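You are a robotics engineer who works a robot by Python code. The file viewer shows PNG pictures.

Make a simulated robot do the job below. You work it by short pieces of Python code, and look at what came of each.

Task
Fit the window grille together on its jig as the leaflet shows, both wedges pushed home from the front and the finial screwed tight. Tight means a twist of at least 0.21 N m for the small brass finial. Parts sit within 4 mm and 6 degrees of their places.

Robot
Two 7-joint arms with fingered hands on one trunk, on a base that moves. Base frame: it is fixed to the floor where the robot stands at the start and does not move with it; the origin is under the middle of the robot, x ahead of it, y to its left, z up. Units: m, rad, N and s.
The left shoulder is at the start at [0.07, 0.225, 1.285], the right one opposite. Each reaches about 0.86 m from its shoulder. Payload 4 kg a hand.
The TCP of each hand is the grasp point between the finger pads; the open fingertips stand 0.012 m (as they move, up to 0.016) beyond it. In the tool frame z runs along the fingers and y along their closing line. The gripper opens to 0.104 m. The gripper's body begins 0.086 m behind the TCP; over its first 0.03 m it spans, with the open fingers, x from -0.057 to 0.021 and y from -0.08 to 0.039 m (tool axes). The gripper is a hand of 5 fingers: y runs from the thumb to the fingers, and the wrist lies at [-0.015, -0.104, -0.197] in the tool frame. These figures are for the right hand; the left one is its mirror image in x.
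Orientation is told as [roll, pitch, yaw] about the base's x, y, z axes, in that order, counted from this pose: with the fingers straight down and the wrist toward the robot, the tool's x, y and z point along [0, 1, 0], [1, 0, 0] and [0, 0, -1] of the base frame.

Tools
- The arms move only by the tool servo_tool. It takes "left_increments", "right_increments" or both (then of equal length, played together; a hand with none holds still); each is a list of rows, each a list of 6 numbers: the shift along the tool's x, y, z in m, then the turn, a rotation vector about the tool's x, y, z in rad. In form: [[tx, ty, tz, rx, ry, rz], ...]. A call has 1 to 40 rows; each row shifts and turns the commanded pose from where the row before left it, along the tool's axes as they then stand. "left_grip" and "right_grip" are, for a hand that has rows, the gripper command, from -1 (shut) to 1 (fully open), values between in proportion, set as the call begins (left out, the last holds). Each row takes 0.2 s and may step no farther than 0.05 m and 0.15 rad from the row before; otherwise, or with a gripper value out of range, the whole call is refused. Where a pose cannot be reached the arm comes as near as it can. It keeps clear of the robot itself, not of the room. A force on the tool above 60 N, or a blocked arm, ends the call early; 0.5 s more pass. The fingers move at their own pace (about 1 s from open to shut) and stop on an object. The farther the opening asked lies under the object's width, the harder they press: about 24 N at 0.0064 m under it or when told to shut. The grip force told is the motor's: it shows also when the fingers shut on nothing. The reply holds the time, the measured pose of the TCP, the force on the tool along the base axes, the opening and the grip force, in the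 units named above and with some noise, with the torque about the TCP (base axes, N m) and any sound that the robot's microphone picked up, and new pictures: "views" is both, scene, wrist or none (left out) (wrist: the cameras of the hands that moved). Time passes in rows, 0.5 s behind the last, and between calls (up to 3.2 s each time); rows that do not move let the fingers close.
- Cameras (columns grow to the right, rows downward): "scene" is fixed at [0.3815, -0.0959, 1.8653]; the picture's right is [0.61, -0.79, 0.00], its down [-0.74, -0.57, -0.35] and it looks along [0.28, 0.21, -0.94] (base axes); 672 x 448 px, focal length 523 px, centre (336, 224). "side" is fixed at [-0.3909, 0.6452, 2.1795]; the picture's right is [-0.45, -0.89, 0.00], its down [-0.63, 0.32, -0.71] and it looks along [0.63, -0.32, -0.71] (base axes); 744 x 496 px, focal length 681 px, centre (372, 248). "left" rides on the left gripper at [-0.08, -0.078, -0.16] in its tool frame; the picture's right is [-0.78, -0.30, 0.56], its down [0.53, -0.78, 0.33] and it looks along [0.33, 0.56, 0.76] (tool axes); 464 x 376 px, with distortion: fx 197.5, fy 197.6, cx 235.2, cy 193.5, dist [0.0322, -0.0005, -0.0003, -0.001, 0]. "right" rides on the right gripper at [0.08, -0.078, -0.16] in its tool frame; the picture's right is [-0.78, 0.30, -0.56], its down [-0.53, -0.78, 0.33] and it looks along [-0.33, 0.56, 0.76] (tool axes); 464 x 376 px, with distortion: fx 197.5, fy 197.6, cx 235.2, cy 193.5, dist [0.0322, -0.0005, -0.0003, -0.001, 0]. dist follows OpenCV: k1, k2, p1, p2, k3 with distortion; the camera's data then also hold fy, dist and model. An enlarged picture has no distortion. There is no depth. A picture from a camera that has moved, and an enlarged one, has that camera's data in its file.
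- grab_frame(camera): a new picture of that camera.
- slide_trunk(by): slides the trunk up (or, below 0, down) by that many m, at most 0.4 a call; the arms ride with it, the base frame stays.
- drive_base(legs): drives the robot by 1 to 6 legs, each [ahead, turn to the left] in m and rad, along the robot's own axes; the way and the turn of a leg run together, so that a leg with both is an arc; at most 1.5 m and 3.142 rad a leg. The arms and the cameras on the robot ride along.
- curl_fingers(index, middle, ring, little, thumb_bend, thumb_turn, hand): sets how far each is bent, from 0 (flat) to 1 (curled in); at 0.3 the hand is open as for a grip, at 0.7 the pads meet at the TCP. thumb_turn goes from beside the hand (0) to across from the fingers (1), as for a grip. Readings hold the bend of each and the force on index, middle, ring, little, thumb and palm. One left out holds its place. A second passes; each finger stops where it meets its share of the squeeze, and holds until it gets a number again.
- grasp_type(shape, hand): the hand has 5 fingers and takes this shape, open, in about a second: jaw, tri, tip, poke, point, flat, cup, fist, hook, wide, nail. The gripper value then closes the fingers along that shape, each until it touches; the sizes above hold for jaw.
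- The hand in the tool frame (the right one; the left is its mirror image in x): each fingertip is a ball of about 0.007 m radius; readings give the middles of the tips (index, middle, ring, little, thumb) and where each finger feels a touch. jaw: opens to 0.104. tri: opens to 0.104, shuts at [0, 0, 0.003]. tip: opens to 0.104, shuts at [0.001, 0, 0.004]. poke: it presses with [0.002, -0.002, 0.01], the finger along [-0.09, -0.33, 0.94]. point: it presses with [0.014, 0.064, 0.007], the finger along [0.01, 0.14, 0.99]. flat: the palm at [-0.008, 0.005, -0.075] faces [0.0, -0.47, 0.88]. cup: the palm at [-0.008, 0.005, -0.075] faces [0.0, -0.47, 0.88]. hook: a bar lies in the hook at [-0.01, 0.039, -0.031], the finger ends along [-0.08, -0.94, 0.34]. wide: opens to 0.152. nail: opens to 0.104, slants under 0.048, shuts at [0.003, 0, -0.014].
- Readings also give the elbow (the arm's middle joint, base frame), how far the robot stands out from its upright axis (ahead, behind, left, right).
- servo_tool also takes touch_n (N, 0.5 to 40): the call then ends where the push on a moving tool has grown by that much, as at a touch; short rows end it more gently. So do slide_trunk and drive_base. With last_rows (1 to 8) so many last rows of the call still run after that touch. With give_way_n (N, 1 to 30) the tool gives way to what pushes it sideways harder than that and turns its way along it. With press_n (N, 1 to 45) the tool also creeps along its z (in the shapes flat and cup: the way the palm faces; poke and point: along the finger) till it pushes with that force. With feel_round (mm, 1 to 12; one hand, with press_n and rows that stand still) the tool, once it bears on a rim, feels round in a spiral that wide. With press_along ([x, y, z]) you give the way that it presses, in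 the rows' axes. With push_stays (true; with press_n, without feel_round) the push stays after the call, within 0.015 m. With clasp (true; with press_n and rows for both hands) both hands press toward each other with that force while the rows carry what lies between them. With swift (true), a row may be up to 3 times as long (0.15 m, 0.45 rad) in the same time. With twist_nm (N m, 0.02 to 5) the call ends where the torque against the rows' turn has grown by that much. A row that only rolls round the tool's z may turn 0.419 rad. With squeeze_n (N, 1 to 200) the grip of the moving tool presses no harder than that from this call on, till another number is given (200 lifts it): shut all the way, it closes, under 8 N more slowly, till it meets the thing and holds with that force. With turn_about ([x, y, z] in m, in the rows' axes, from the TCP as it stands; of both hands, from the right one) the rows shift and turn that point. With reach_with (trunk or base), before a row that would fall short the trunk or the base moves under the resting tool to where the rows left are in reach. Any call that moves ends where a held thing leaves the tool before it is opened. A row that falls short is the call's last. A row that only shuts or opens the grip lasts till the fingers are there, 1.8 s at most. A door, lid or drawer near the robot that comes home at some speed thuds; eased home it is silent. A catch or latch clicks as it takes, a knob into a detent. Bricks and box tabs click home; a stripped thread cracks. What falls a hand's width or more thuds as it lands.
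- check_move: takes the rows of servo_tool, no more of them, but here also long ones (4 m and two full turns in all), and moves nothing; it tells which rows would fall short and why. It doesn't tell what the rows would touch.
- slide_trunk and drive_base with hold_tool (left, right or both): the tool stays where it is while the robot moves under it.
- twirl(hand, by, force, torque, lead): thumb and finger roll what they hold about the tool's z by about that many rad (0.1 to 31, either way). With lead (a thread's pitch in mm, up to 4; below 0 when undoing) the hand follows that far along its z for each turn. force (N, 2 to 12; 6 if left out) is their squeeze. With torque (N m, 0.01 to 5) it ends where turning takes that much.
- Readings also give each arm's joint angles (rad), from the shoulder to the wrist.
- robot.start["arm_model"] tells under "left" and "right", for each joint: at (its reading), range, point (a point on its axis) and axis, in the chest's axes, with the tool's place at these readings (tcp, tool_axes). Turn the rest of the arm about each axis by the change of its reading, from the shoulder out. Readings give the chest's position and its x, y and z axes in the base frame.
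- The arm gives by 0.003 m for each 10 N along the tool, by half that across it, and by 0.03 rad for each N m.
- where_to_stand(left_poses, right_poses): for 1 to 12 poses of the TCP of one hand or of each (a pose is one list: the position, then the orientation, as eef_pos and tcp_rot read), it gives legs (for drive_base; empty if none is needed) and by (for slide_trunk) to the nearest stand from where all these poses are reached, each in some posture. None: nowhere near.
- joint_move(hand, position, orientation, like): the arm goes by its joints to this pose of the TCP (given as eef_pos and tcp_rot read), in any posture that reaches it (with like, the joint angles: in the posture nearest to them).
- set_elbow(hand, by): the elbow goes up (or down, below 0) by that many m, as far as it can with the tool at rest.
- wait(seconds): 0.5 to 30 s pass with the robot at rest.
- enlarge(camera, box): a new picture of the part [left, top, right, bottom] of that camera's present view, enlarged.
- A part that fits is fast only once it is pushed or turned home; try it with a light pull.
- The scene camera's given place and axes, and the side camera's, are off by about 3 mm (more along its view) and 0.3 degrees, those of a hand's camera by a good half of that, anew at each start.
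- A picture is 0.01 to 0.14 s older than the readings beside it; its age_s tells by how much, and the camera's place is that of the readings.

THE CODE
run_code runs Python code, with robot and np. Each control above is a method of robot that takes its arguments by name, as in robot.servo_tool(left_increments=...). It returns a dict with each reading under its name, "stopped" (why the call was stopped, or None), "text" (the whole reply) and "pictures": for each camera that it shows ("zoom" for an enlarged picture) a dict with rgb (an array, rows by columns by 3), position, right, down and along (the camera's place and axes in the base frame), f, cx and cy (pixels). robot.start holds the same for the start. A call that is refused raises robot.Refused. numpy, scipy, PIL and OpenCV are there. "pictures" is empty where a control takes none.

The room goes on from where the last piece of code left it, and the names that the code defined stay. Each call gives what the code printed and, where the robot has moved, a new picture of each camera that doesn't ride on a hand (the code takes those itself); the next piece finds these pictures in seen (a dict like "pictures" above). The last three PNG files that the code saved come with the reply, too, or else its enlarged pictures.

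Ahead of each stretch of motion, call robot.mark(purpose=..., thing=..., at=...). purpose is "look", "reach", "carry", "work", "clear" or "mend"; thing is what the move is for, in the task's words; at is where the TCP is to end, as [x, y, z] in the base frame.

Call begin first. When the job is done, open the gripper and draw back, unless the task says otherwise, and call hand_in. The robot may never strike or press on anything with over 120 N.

Request:
begin()

```text
The code runs in /workdir/runs/start0.
t: 0.0
left_eef_pos: [0.5115, 0.2445, 1.148]
left_tcp_rot: [0.0, 0.0, -0.001]
left_wrist_force: [0.4, 0.8, -0.8]
left_ft_torque: [-0.02, 0.03, 0.03]
left_width: 0.1037
left_grip_force: 0.0
left_shape: jaw
left_bend: [0.3, 0.3, 0.3, 0.3, 0.3, 0.97]
left_finger forces: [0.1, 0.0, 0.0, 0.0, 0.1, 0.1]
left_fingertips: [[-0.006, 0.0576, 0.0028], [0.0115, 0.059, 0.0043], [0.0283, 0.0599, 0.0], [0.0431, 0.0565, -0.0184], [-0.0012, -0.0593, 0.0023]]
left_joint angles: [0.787, 0.595, -0.279, 2.135, 0.684, -2.009, 0.576]
left_elbow: [0.2808, 0.4069, 1.1044]
right_eef_pos: [0.5016, -0.1734, 1.1293]
right_tcp_rot: [0.001, 0.0, 0.0]
right_wrist_force: [-0.3, -0.3, 0.6]
right_ft_torque: [-0.05, 0.02, 0.0]
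right_width: 0.1032
right_grip_force: 0.0
right_shape: jaw
right_bend: [0.3, 0.3, 0.3, 0.3, 0.3, 0.97]
right_finger forces: [0.0, 0.0, 0.1, 0.1, 0.0, 0.0]
right_fingertips: [[0.0066, 0.0582, 0.0035], [-0.0109, 0.0586, 0.0045], [-0.0284, 0.0595, -0.0001], [-0.0431, 0.0569, -0.019], [-0.0004, -0.0585, 0.0023]]
right_joint angles: [0.841, 0.527, -0.515, 2.178, 0.618, -2.009, 0.778]
right_elbow: [0.2994, -0.3835, 1.1051]
trunk travel left (down, up): [-0.78, 0.159]
robot x, y, heading: [0.0012, 0.0032, 0.003]
stands out: [0.587, 0.27, 0.482, 0.458]
chest position: [0.0007, -0.0, 1.2849]
chest axes: [[1.0, 0.0, -0.0002], [0.0, 1.0, 0.0], [0.0002, 0.0, 1.0]]
at 0 s; pictures: scene, side
```

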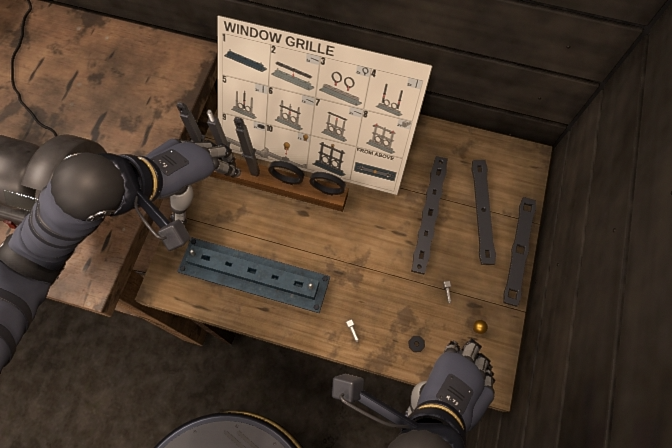

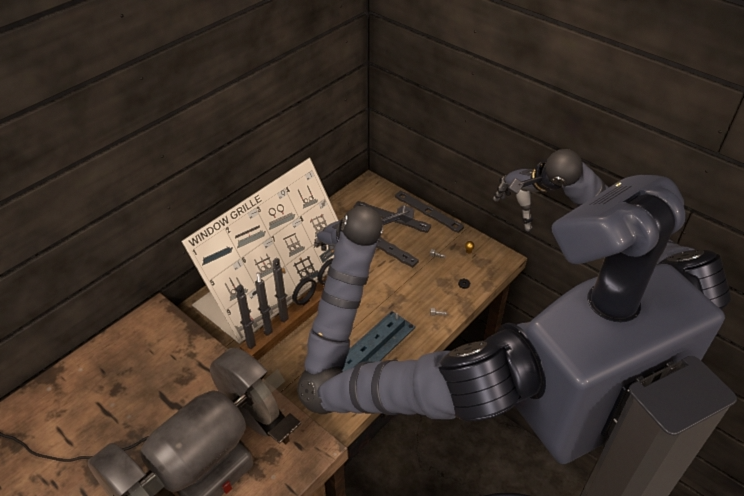

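```python
from PIL import Image
import cv2, os
print(os.getcwd())
def save(p,name):
    Image.fromarray(np.asarray(p['rgb']).astype(np.uint8)).save(name)
r=robot.enlarge(camera='scene',box=[210,10,440,200])
p=r['pictures']['zoom']; print(p['rgb'].shape,{k:v for k,v in p.items() if k!='rgb'})
save(p,'leaf.png')
print(robot.start.keys())
print(robot.start['arm_model'])
```

```text
/workdir/runs/start0
(448, 672, 3) {'position': array([ 0.3815, -0.0959,  1.8653]), 'right': array([ 0.6118, -0.791 ,  0.    ]), 'down': array([-0.7413, -0.5734, -0.3488]), 'along': array([ 0.2759,  0.2134, -0.9372]), 'f': 1233.8, 'cx': 361.9, 'cy': 504.6, 'age_s': 0.09}
dict_keys(['stopped', 'text', 't', 'left_eef_pos', 'left_tcp_rot', 'left_wrist_force', 'left_ft_torque', 'left_width', 'left_grip_force', 'left_shape', 'left_bend', 'left_finger forces', 'left_fingertips', 'left_joint angles', 'left_elbow', 'right_eef_pos', 'right_tcp_rot', 'right_wrist_force', 'right_ft_torque', 'right_width', 'right_grip_force', 'right_shape', 'right_bend', 'right_finger forces', 'right_fingertips', 'right_joint angles', 'right_elbow', 'trunk travel left (down, up)', 'robot x, y, heading', 'stands out', 'chest position', 'chest axes', 'pictures', 'arm_model'])
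{'left': {'at': [0.78679, 0.59498, -0.27943, 2.13524, 0.68382, -2.00852, 0.57544], 'range': [[-1.15192, 2.96706], [-0.40143, 2.56563], [-2.56563, 2.56563], [0.03491, 2.51327], [-2.86234, 2.86234], [-2.00713, 2.00713], [-3.00197, 3.00197]], 'point': [[0.0698, 0.155, 0.0001], [0.0698, 0.225, 0.0001], [0.1278, 0.2804, -0.0578], [0.2791, 0.4054, -0.1814], [0.3324, 0.3635, -0.1062], [0.4066, 0.2596, 0.0615], [0.4396, 0.2596, 0.0176]], 'axis': [[0.0, -1.0, 0.0], [0.7059, 0.0, 0.7083], [-0.5866, -0.5605, 0.5846], [0.1869, -0.7961, -0.5756], [-0.352, 0.4928, -0.7958], [-0.4345, -0.8391, -0.3274], [-0.6016, -0.0001, 0.7988]], 'slides': [False, False, False, False, False, False, False], 'tcp': [0.511, 0.2446, -0.1357], 'tool_axes': [[-0.0003, 1.0, -0.0001], [1.0, 0.0003, -0.0002], [-0.0002, -0.0001, -1.0]]}, 'right': {'at': [0.84073, 0.52709, -0.51417, 2.17835, 0.61802, -2.00852, 0.77877], 'range': [[-1.15192, 2.96706], [-0.40143, 2.56563], [-2.56563, 2.56563], [0.03491, 2.51327], [-2.86234, 2.86234], [-2.00713, 2.00713], [-3.00197, 3.00197]], 'point': [[0.0698, -0.155, 0.0001], [0.0698, -0.225, 0.0001], [0.1335, -0.2748, -0.057], [0.2976, -0.3825, -0.1805], [0.3427, -0.3228, -0.1123], [0.3976, -0.1887, 0.0408], [0.4307, -0.1888, -0.0032]], 'axis': [[0.0, -1.0, 0.0], [-0.6668, 0.0, -0.7452], [0.6441, -0.5029, -0.5764], [0.0016, -0.7526, 0.6585], [0.2604, 0.6361, 0.7264], [0.5607, -0.7121, 0.4225], [0.6015, -0.0003, -0.7989]], 'slides': [False, False, False, False, False, False, False], 'tcp': [0.502, -0.1738, -0.1565], 'tool_axes': [[0.0005, 1.0, 0.0], [1.0, -0.0005, -0.0004], [-0.0004, 0.0, -1.0]]}}
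at 0 s; pictures: leaf.png
```

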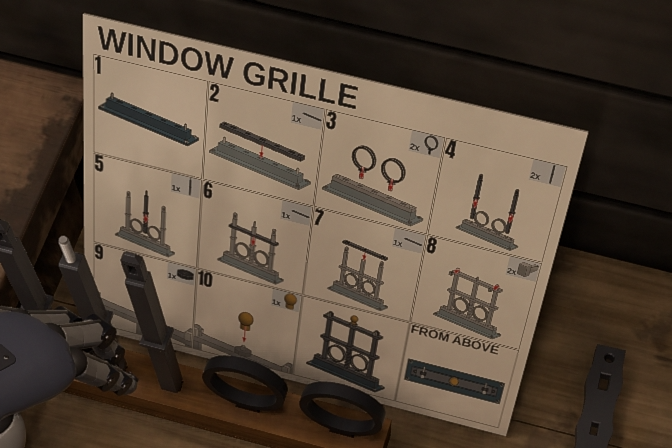

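```python
def zoom(cam,box,name=None):
    r=robot.enlarge(camera=cam,box=[int(b) for b in box]); p=r['pictures']['zoom']
    if name: save(p,name)
    return p
def sheet(ps,name,cols=2,scale=1):
    ims=[np.asarray(p['rgb']) for p in ps]
    h=max(i.shape[0] for i in ims); w=max(i.shape[1] for i in ims)
    rows=(len(ims)+cols-1)//cols
    S=np.zeros((rows*h,cols*w,3),np.uint8)
    for k,i in enumerate(ims): S[(k//cols)*h:(k//cols)*h+i.shape[0],(k%cols)*w:(k%cols)*w+i.shape[1]]=i
    if scale!=1: S=cv2.resize(S,None,fx=scale,fy=scale,interpolation=cv2.INTER_CUBIC)
    Image.fromarray(S).save(name)
A=[zoom('scene',b) for b in ([215,28,320,98],[315,48,420,118],[215,70,320,140],[310,92,415,162])]
sheet(A,'a.png')
B=[zoom('scene',b) for b in ([210,110,315,180],[305,128,410,198],[170,95,275,180],[255,140,360,210])]
sheet(B,'b.png')
```

```text
at 0 s; pictures: a.png, b.png
```

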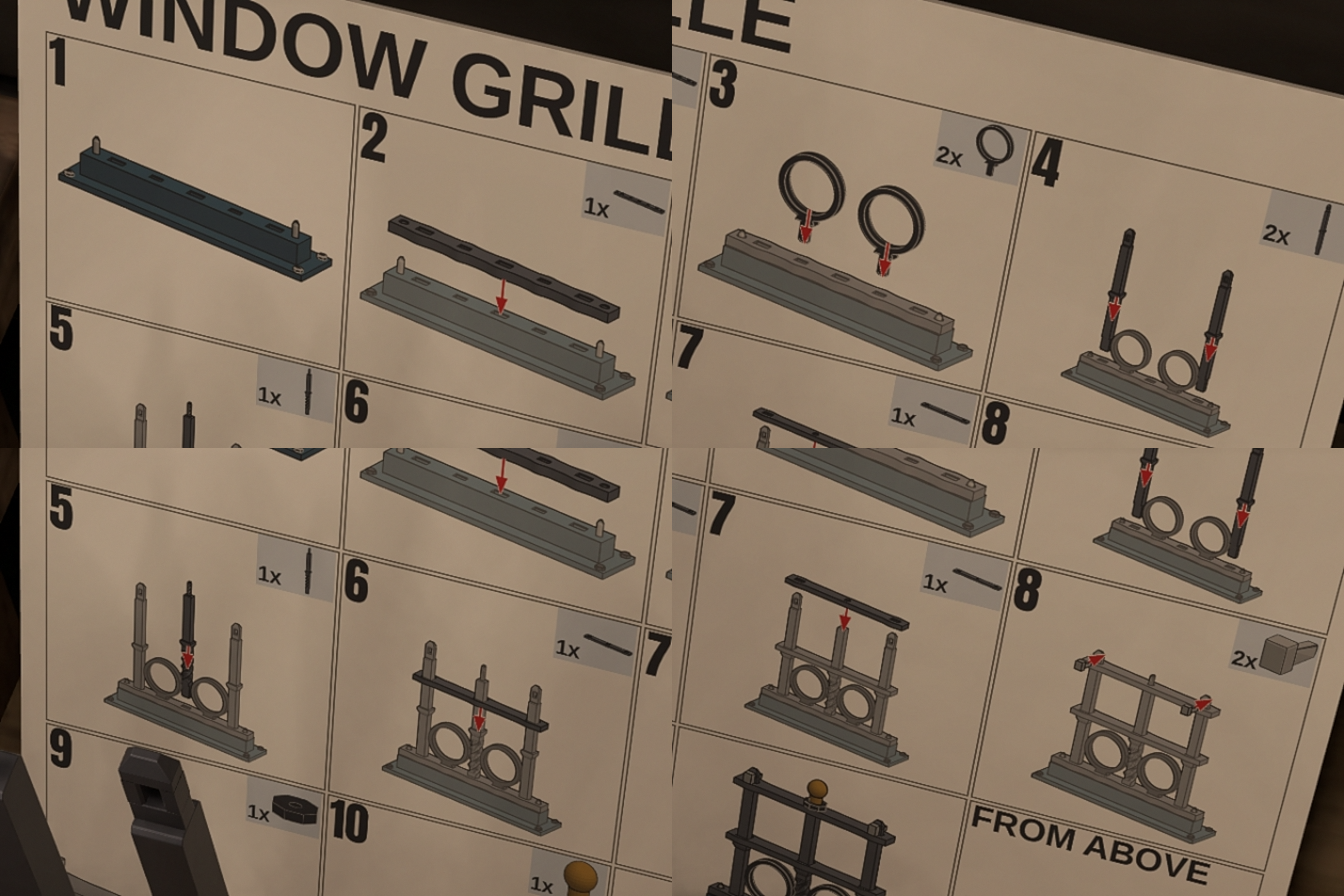

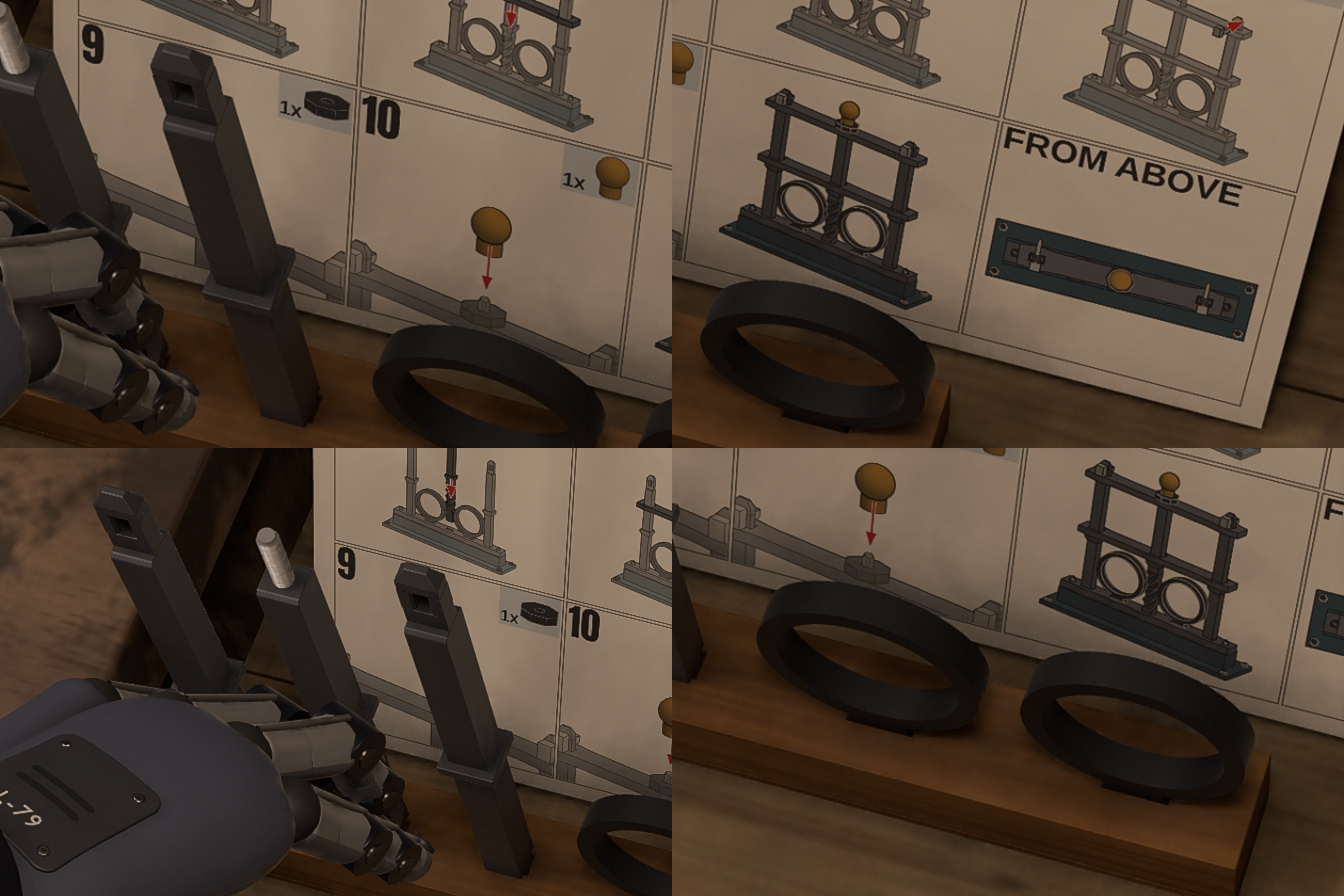

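```python
A=[zoom('scene',b) for b in ([170,215,340,328],[400,145,560,315],[330,270,500,383],[405,145,500,215])]
sheet(A,'a.png')
B=[zoom('scene',b) for b in ([400,215,505,285],[470,190,575,260],[470,250,575,320],[395,290,500,360])]
sheet(B,'b.png')
C=[zoom('side',b) for b in ([210,245,345,365],[330,295,435,375],[370,180,490,260],[410,230,500,325])]
sheet(C,'c.png')
```

```text
at 0 s; pictures: a.png, b.png, c.png
```

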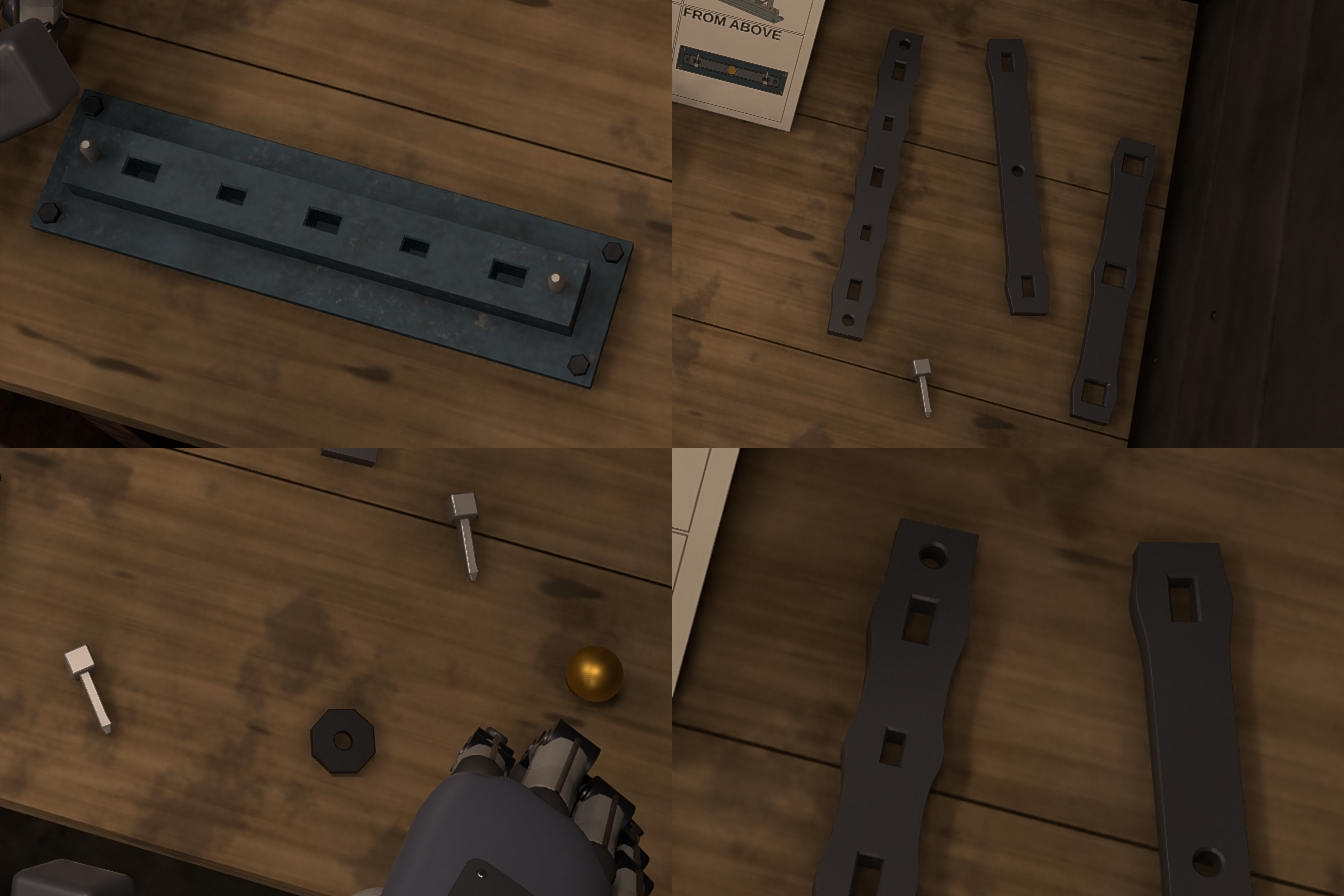

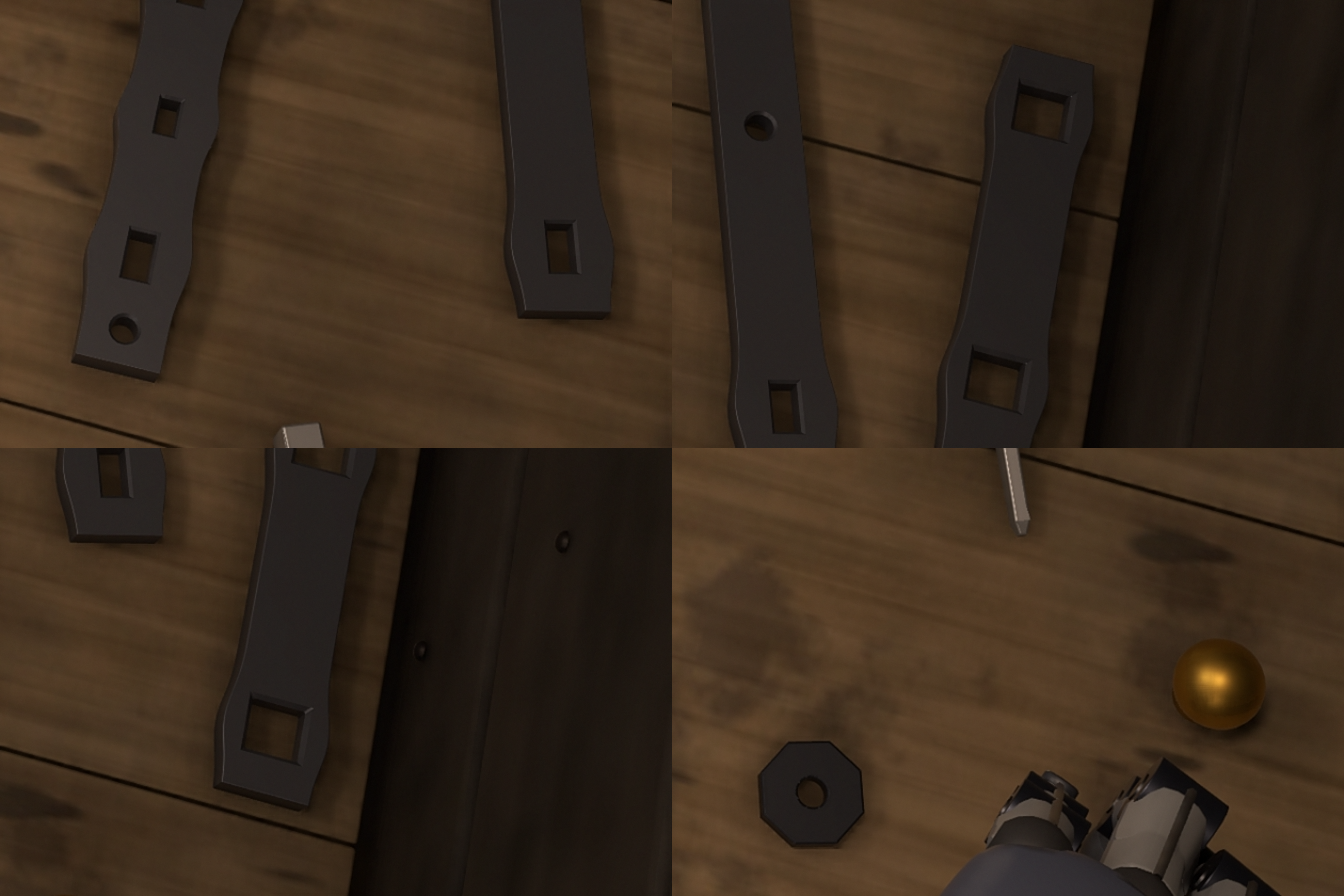

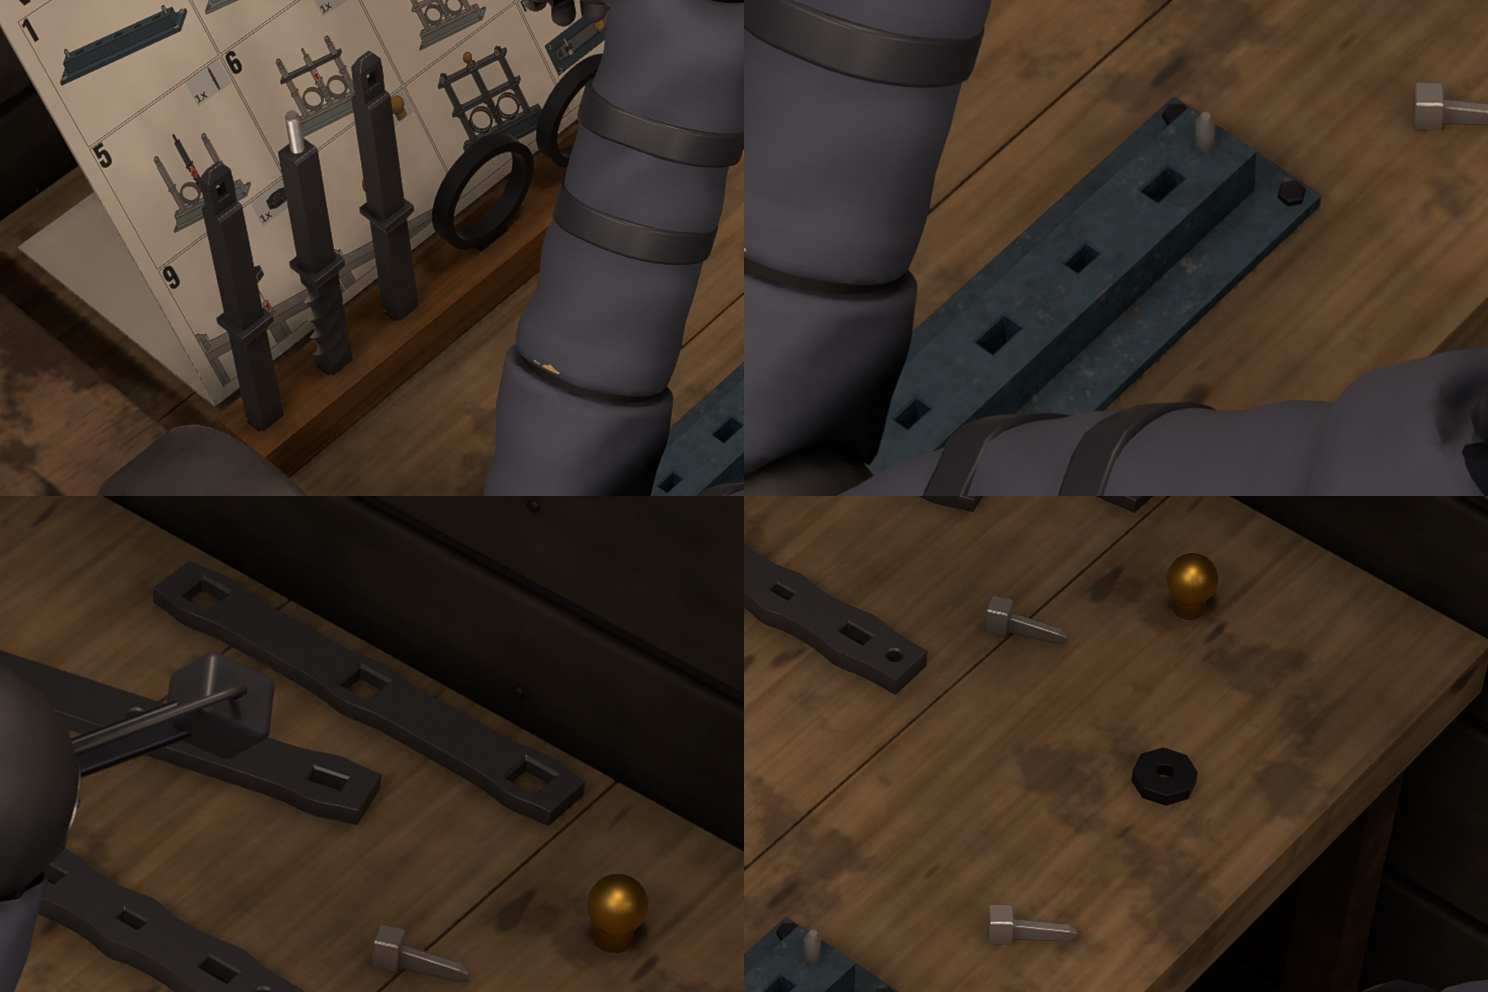

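```python
P0={}
for c in ['left','right','scene','side']:
    r=robot.grab_frame(camera=c); P0[c]=r['pictures'][c]
    print(c,{k:v for k,v in P0[c].items() if k!='rgb'})
sheet([P0['left'],P0['right']],'a.png',scale=1.8)
```

```text
left {'position': array([0.4341, 0.1658, 1.3092]), 'right': array([-0.2975, -0.7763, -0.5558]), 'down': array([-0.7782,  0.5344, -0.3299]), 'along': array([ 0.5531,  0.3343, -0.763 ]), 'f': 197.5, 'cx': 235.2, 'cy': 193.5, 'fy': 197.6, 'dist': array([ 0.0322, -0.0005, -0.0003, -0.001 ,  0.    ]), 'model': 'radial', 'age_s': 0.055}
right {'position': array([ 0.4234, -0.0944,  1.2889]), 'right': array([ 0.2975, -0.7753,  0.5572]), 'down': array([-0.7775, -0.5354, -0.33  ]), 'along': array([ 0.5541, -0.3351, -0.762 ]), 'f': 197.5, 'cx': 235.2, 'cy': 193.5, 'fy': 197.6, 'dist': array([ 0.0322, -0.0005, -0.0003, -0.001 ,  0.    ]), 'model': 'radial', 'age_s': 0.034}
scene {'position': array([ 0.3815, -0.0959,  1.8653]), 'right': array([ 0.6118, -0.791 ,  0.    ]), 'down': array([-0.7413, -0.5734, -0.3488]), 'along': array([ 0.2759,  0.2134, -0.9372]), 'f': 523.3, 'cx': 336.0, 'cy': 224.0, 'age_s': 0.09}
side {'position': array([-0.3909,  0.6452,  2.1795]), 'right': array([-0.4523, -0.8919,  0.    ]), 'down': array([-0.6309,  0.3199, -0.7068]), 'along': array([ 0.6304, -0.3197, -0.7074]), 'f': 681.4, 'cx': 372.0, 'cy': 248.0, 'age_s': 0.047}
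at 0 s; pictures: a.png
```

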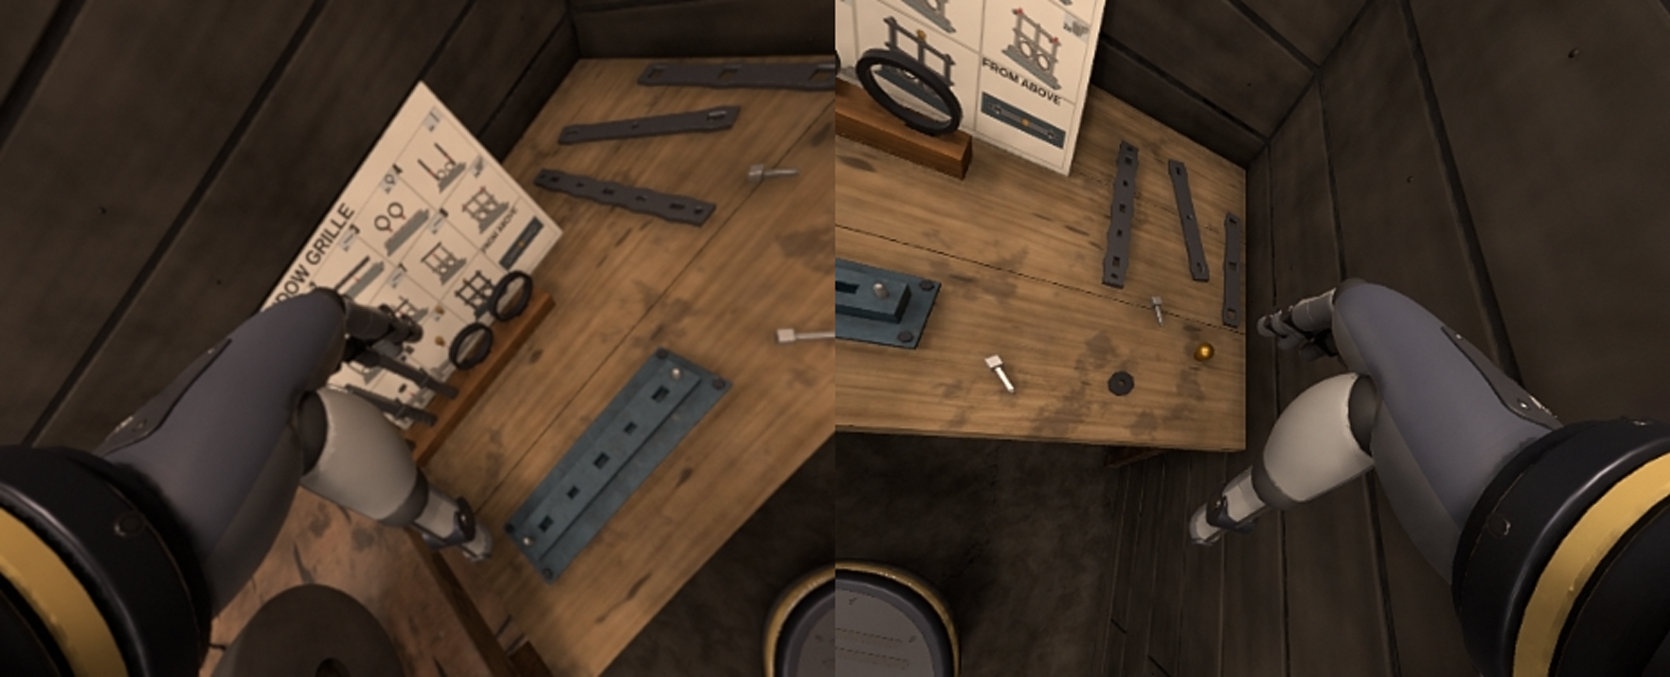

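```python
def ray(p,u,v):
    if 'dist' in p and p['dist'] is not None and np.any(p['dist']):
        K=np.array([[p['f'],0,p['cx']],[0,p.get('fy',p['f']),p['cy']],[0,0,1.]])
        x,y=cv2.undistortPoints(np.array([[[u,v]]],float),K,np.array(p['dist']))[0,0]
    else:
        x=(u-p['cx'])/p['f']; y=(v-p['cy'])/p.get('fy',p['f'])
    d=np.array(p['right'])*x+np.array(p['down'])*y+np.array(p['along'])
    return np.array(p['position']),d/np.linalg.norm(d)
def proj(p,X):
    d=np.array(X)-p['position']; x=d@p['right']; y=d@p['down']; z=d@p['along']
    x=x/z;y=y/z
    if 'dist' in p and p['dist'] is not None:
        k1,k2,p1,p2,k3=p['dist']; r2=x*x+y*y; s=1+k1*r2+k2*r2*r2+k3*r2**3
        x,y=x*s+2*p1*x*y+p2*(r2+2*x*x), y*s+p1*(r2+2*y*y)+2*p2*x*y
    return np.array([p['cx']+p['f']*x,p['cy']+p.get('fy',p['f'])*y])
def tri(obs):
    A=np.zeros((3,3));b=np.zeros(3)
    R=[ray(*o) for o in obs]
    for o,d in R:
        M=np.eye(3)-np.outer(d,d);A+=M;b+=M@o
    X=np.linalg.solve(A,b)
    return X,[round(1000*np.linalg.norm((np.eye(3)-np.outer(d,d))@(X-o)),1) for o,d in R]
def onz(p,u,v,z):
    o,d=ray(p,u,v); return o+d*(z-o[2])/d[2]
np.set_printoptions(precision=4,suppress=True,linewidth=150)
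Z={}
Z['L_jig']=zoom('left',[270,185,420,330]);
Z['R_jig']=zoom('right',[0,135,110,225]);
Z['L_rail']=zoom('left',[290,25,464,135]);
Z['R_rail']=zoom('right',[130,70,240,190]);
Z['R_small']=zoom('right',[75,150,225,235]);
Z['L_rack']=zoom('left',[175,140,315,260]);
for k in Z: print(k,Z[k]['rgb'].shape,{a:b for a,b in Z[k].items() if a!='rgb'})
sheet([Z['L_jig'],Z['R_jig']],'a.png',scale=2)
sheet([Z['L_rail'],Z['R_rail']],'b.png',scale=2)
sheet([Z['R_small'],Z['L_rack']],'c.png',scale=2)
```

```text
L_jig (380, 464, 3) {'position': array([0.4341, 0.1658, 1.3092]), 'right': array([-0.2975, -0.7763, -0.5558]), 'down': array([-0.7782,  0.5344, -0.3299]), 'along': array([ 0.5531,  0.3343, -0.763 ]), 'f': 525.6, 'cx': -54.1, 'cy': 22.5, 'age_s': 0.055}
R_jig (380, 464, 3) {'position': array([ 0.4234, -0.0944,  1.2889]), 'right': array([ 0.2975, -0.7753,  0.5572]), 'down': array([-0.7775, -0.5354, -0.33  ]), 'along': array([ 0.5541, -0.3351, -0.762 ]), 'f': 847.9, 'cx': 979.3, 'cy': 246.7, 'age_s': 0.034}
L_rail (380, 464, 3) {'position': array([0.4341, 0.1658, 1.3092]), 'right': array([-0.2975, -0.7763, -0.5558]), 'down': array([-0.7782,  0.5344, -0.3299]), 'along': array([ 0.5531,  0.3343, -0.763 ]), 'f': 549.9, 'cx': -149.5, 'cy': 496.9, 'age_s': 0.055}
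R_rail (380, 464, 3) {'position': array([ 0.4234, -0.0944,  1.2889]), 'right': array([ 0.2975, -0.7753,  0.5572]), 'down': array([-0.7775, -0.5354, -0.33  ]), 'along': array([ 0.5541, -0.3351, -0.762 ]), 'f': 634.1, 'cx': 391.4, 'cy': 391.2, 'age_s': 0.034}
R_small (380, 464, 3) {'position': array([ 0.4234, -0.0944,  1.2889]), 'right': array([ 0.2975, -0.7753,  0.5572]), 'down': array([-0.7775, -0.5354, -0.33  ]), 'along': array([ 0.5541, -0.3351, -0.762 ]), 'f': 625.4, 'cx': 496.0, 'cy': 193.1, 'age_s': 0.034}
L_rack (380, 464, 3) {'position': array([0.4341, 0.1658, 1.3092]), 'right': array([-0.2975, -0.7763, -0.5558]), 'down': array([-0.7782,  0.5344, -0.3299]), 'along': array([ 0.5531,  0.3343, -0.763 ]), 'f': 627.8, 'cx': 201.0, 'cy': 169.5, 'age_s': 0.055}
at 0 s; pictures: a.png, b.png, c.png
```

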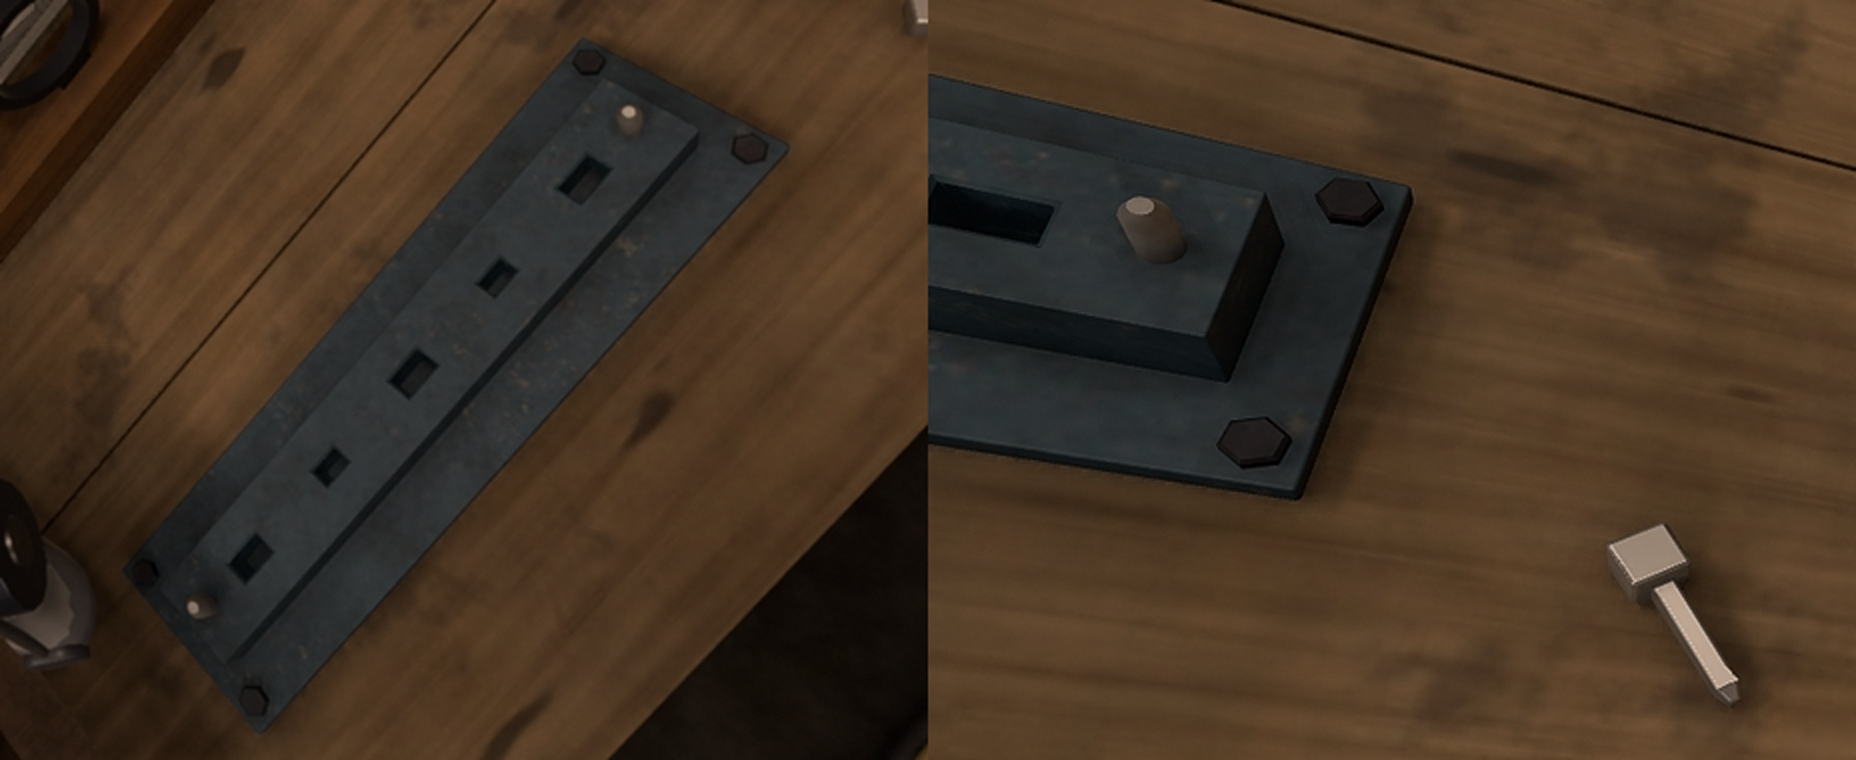

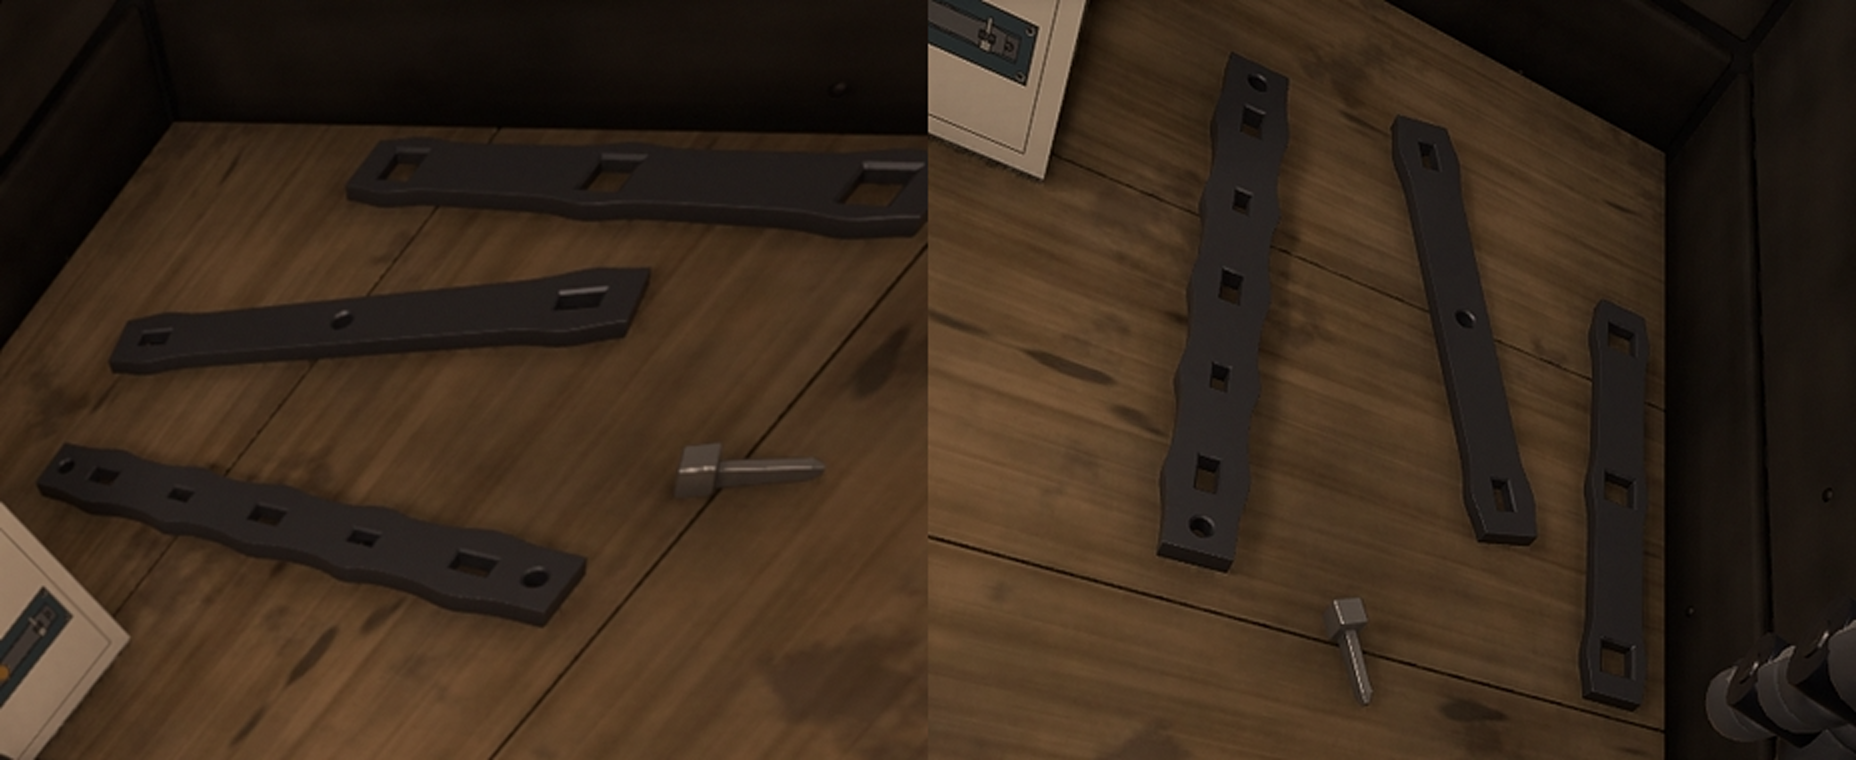

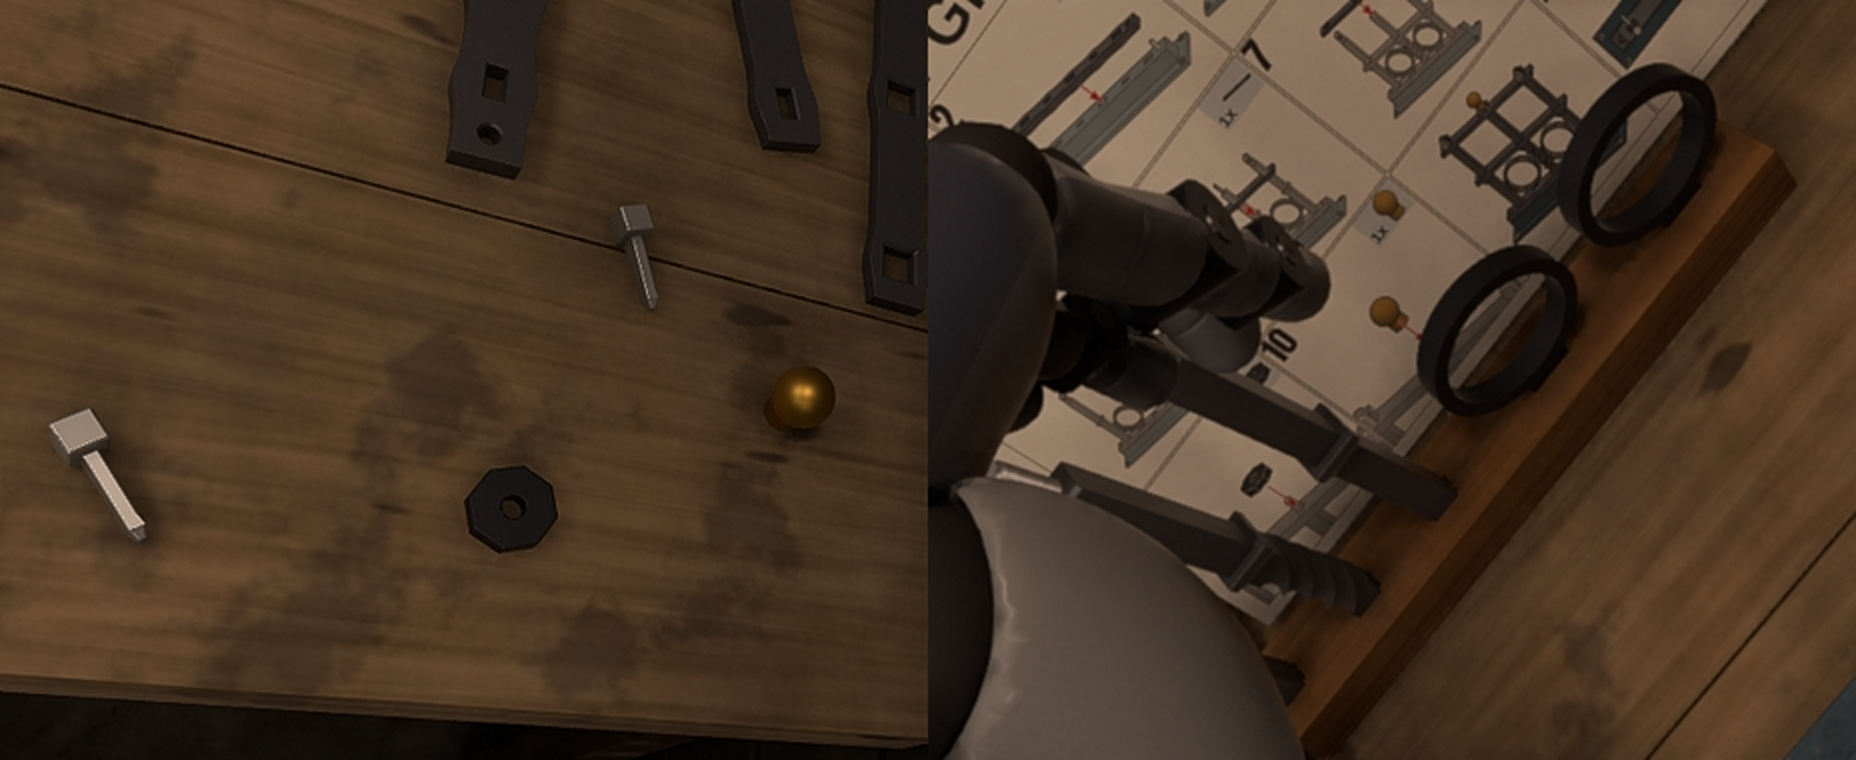

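```python
for i in range(4): Z['A%d'%i]=A[i]; Z['B%d'%i]=B[i]; Z['C%d'%i]=C[i]
camof={k:('scene' if k[0] in 'AB' else 'side' if k[0]=='C' else 'left' if k[0]=='L' else 'right') for k in Z}
F={
'pinR':[('A0',555.5,278.5),('C1',1206-744,116),('L_jig',629/2,112/2),('R_jig',(1140-928)/2,205/2)],
'pinL':[('A0',86,143.5),('L_jig',193.5/2,607/2)],
'boltRF':[('A0',612.5,252.5),('L_jig',588/2,61/2),('R_jig',(1349-928)/2,199/2)],
'boltRN':[('A0',578.5,364),('L_jig',749/2,147/2),('R_jig',(1253-928)/2,439/2),('C1',1291-744,190)],
'boltLN':[('A0',49.5,212),('L_jig',253/2,701/2)],
'boltLF':[('A0',92,104),('L_jig',143/2,574/2)],
'washer':[('B3',811-672,792-448),('R_small',513/2,506/2),('C3',1165-744,771-496)],
'finial':[('B3',1219-672,684-448),('R_small',803.5/2,397/2),('C3',1192-744,579-496)],
'brN':[('B0',124,328),('R_rail',(1202-928)/2,526/2),('L_rail',535/2,577/2),('C3',894-744,655-496)],
'brF':[('A3',934-672,555-448),('R_rail',(1257-928)/2,82/2),('L_rail',65/2,465/2)],
'trC':[('B1',761-672,125),('R_rail',(1466-928)/2,319/2),('L_rail',342/2,319/2)],
'h5':[('A0',508.5,271.5),('L_jig',583/2,179/2),('C1',1163-744,184)],
'h4':[('A0',415,245),('L_jig',497/2,276/2),('C1',1082-744,258)],
'h3':[('A0',322.5,219),('L_jig',413/2,373/2),('C1',998-744,334)],
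'h2':[('A0',232,194),('L_jig',330/2,466/2),('C1',912-744,413)],
'h1':[('A0',141,168),('L_jig',252/2,558/2)],
'mrC':[('B1',998-672,379),('R_rail',(1620-928)/2,489/2),('L_rail',615/2,171/2),('C2',367,681-496)],
'mrN':[('B2',277,729-448),('R_rail',(1616-928)/2,658/2),('C2',532,773-496)],
'mrF':[('B1',1044-672,110),('R_rail',(1621-928)/2,336/2),('L_rail',405/2,163/2),('C2',207,593-496)],
'trN':[('B0',563,247),('R_rail',(1503-928)/2,494/2),('L_rail',582/2,297/2),('C2',329,777-496)],
'trF':[('A3',1185-672,599-448),('R_rail',(1429-928)/2,156/2),('L_rail',154/2,338/2)],
'w1head':[('A2',79.5,659-448),('R_jig',(1648-928)/2,554/2),('C3',1001-744,915-496)],
'w2head':[('A2',464,504-448),('R_small',636/2,218/2),('C3',999-744,606-496),('L_rail',700/2,458/2)],
}
for n,o in F.items():
    X,e=tri([(Z[k],u,v) for k,u,v in o]); print(n,X,e)
```

```text
pinR [0.5498 0.0957 0.8549] [np.float64(3.8), np.float64(3.1), np.float64(2.4), np.float64(3.2)]
pinL [0.4562 0.3383 0.8324] [np.float64(0.3), np.float64(0.3)]
boltRF [0.5861 0.0891 0.8085] [np.float64(3.3), np.float64(1.1), np.float64(3.7)]
boltRN [0.5288 0.066  0.814 ] [np.float64(3.9), np.float64(2.3), np.float64(3.3), np.float64(3.2)]
boltLN [0.4186 0.3449 0.7909] [np.float64(0.1), np.float64(0.1)]
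boltLF [0.4798 0.3787 0.7681] [np.float64(0.3), np.float64(0.3)]
washer [ 0.5925 -0.1355  0.8162] [np.float64(4.2), np.float64(2.6), np.float64(2.8)]
finial [ 0.6922 -0.2143  0.8317] [np.float64(4.2), np.float64(1.6), np.float64(3.1)]
brN [ 0.7261 -0.0496  0.8156] [np.float64(3.8), np.float64(2.4), np.float64(2.7), np.float64(3.3)]
brF [0.9551 0.0506 0.8138] [np.float64(2.7), np.float64(2.0), np.float64(2.3)]
trC [ 0.9171 -0.0877  0.8116] [np.float64(2.8), np.float64(2.7), np.float64(2.2)]
h5 [0.5382 0.1213 0.8401] [np.float64(2.8), np.float64(1.3), np.float64(2.4)]
h4 [0.5198 0.1672 0.8405] [np.float64(2.5), np.float64(0.6), np.float64(2.3)]
h3 [0.5013 0.2133 0.8409] [np.float64(2.4), np.float64(0.4), np.float64(2.6)]
h2 [0.4831 0.2591 0.8403] [np.float64(2.6), np.float64(0.3), np.float64(2.6)]
h1 [0.4642 0.3071 0.8309] [np.float64(0.5), np.float64(0.5)]
mrC [ 0.8869 -0.1967  0.8148] [np.float64(3.6), np.float64(1.7), np.float64(3.3), np.float64(3.7)]
mrN [ 0.7921 -0.232   0.821 ] [np.float64(4.2), np.float64(1.3), np.float64(3.1)]
mrF [ 0.9794 -0.1593  0.8144] [np.float64(4.0), np.float64(2.3), np.float64(3.3), np.float64(3.7)]
trN [ 0.8366 -0.1469  0.815 ] [np.float64(3.9), np.float64(1.7), np.float64(3.0), np.float64(3.5)]
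trF [ 0.9964 -0.0276  0.8105] [np.float64(3.1), np.float64(2.7), np.float64(2.5)]
w1head [ 0.5439 -0.0086  0.8204] [np.float64(4.2), np.float64(2.7), np.float64(3.0)]
w2head [ 0.7288 -0.116   0.8195] [np.float64(4.1), np.float64(2.0), np.float64(3.7), np.float64(2.6)]
at 0 s; pictures: none, as the robot has not moved
```

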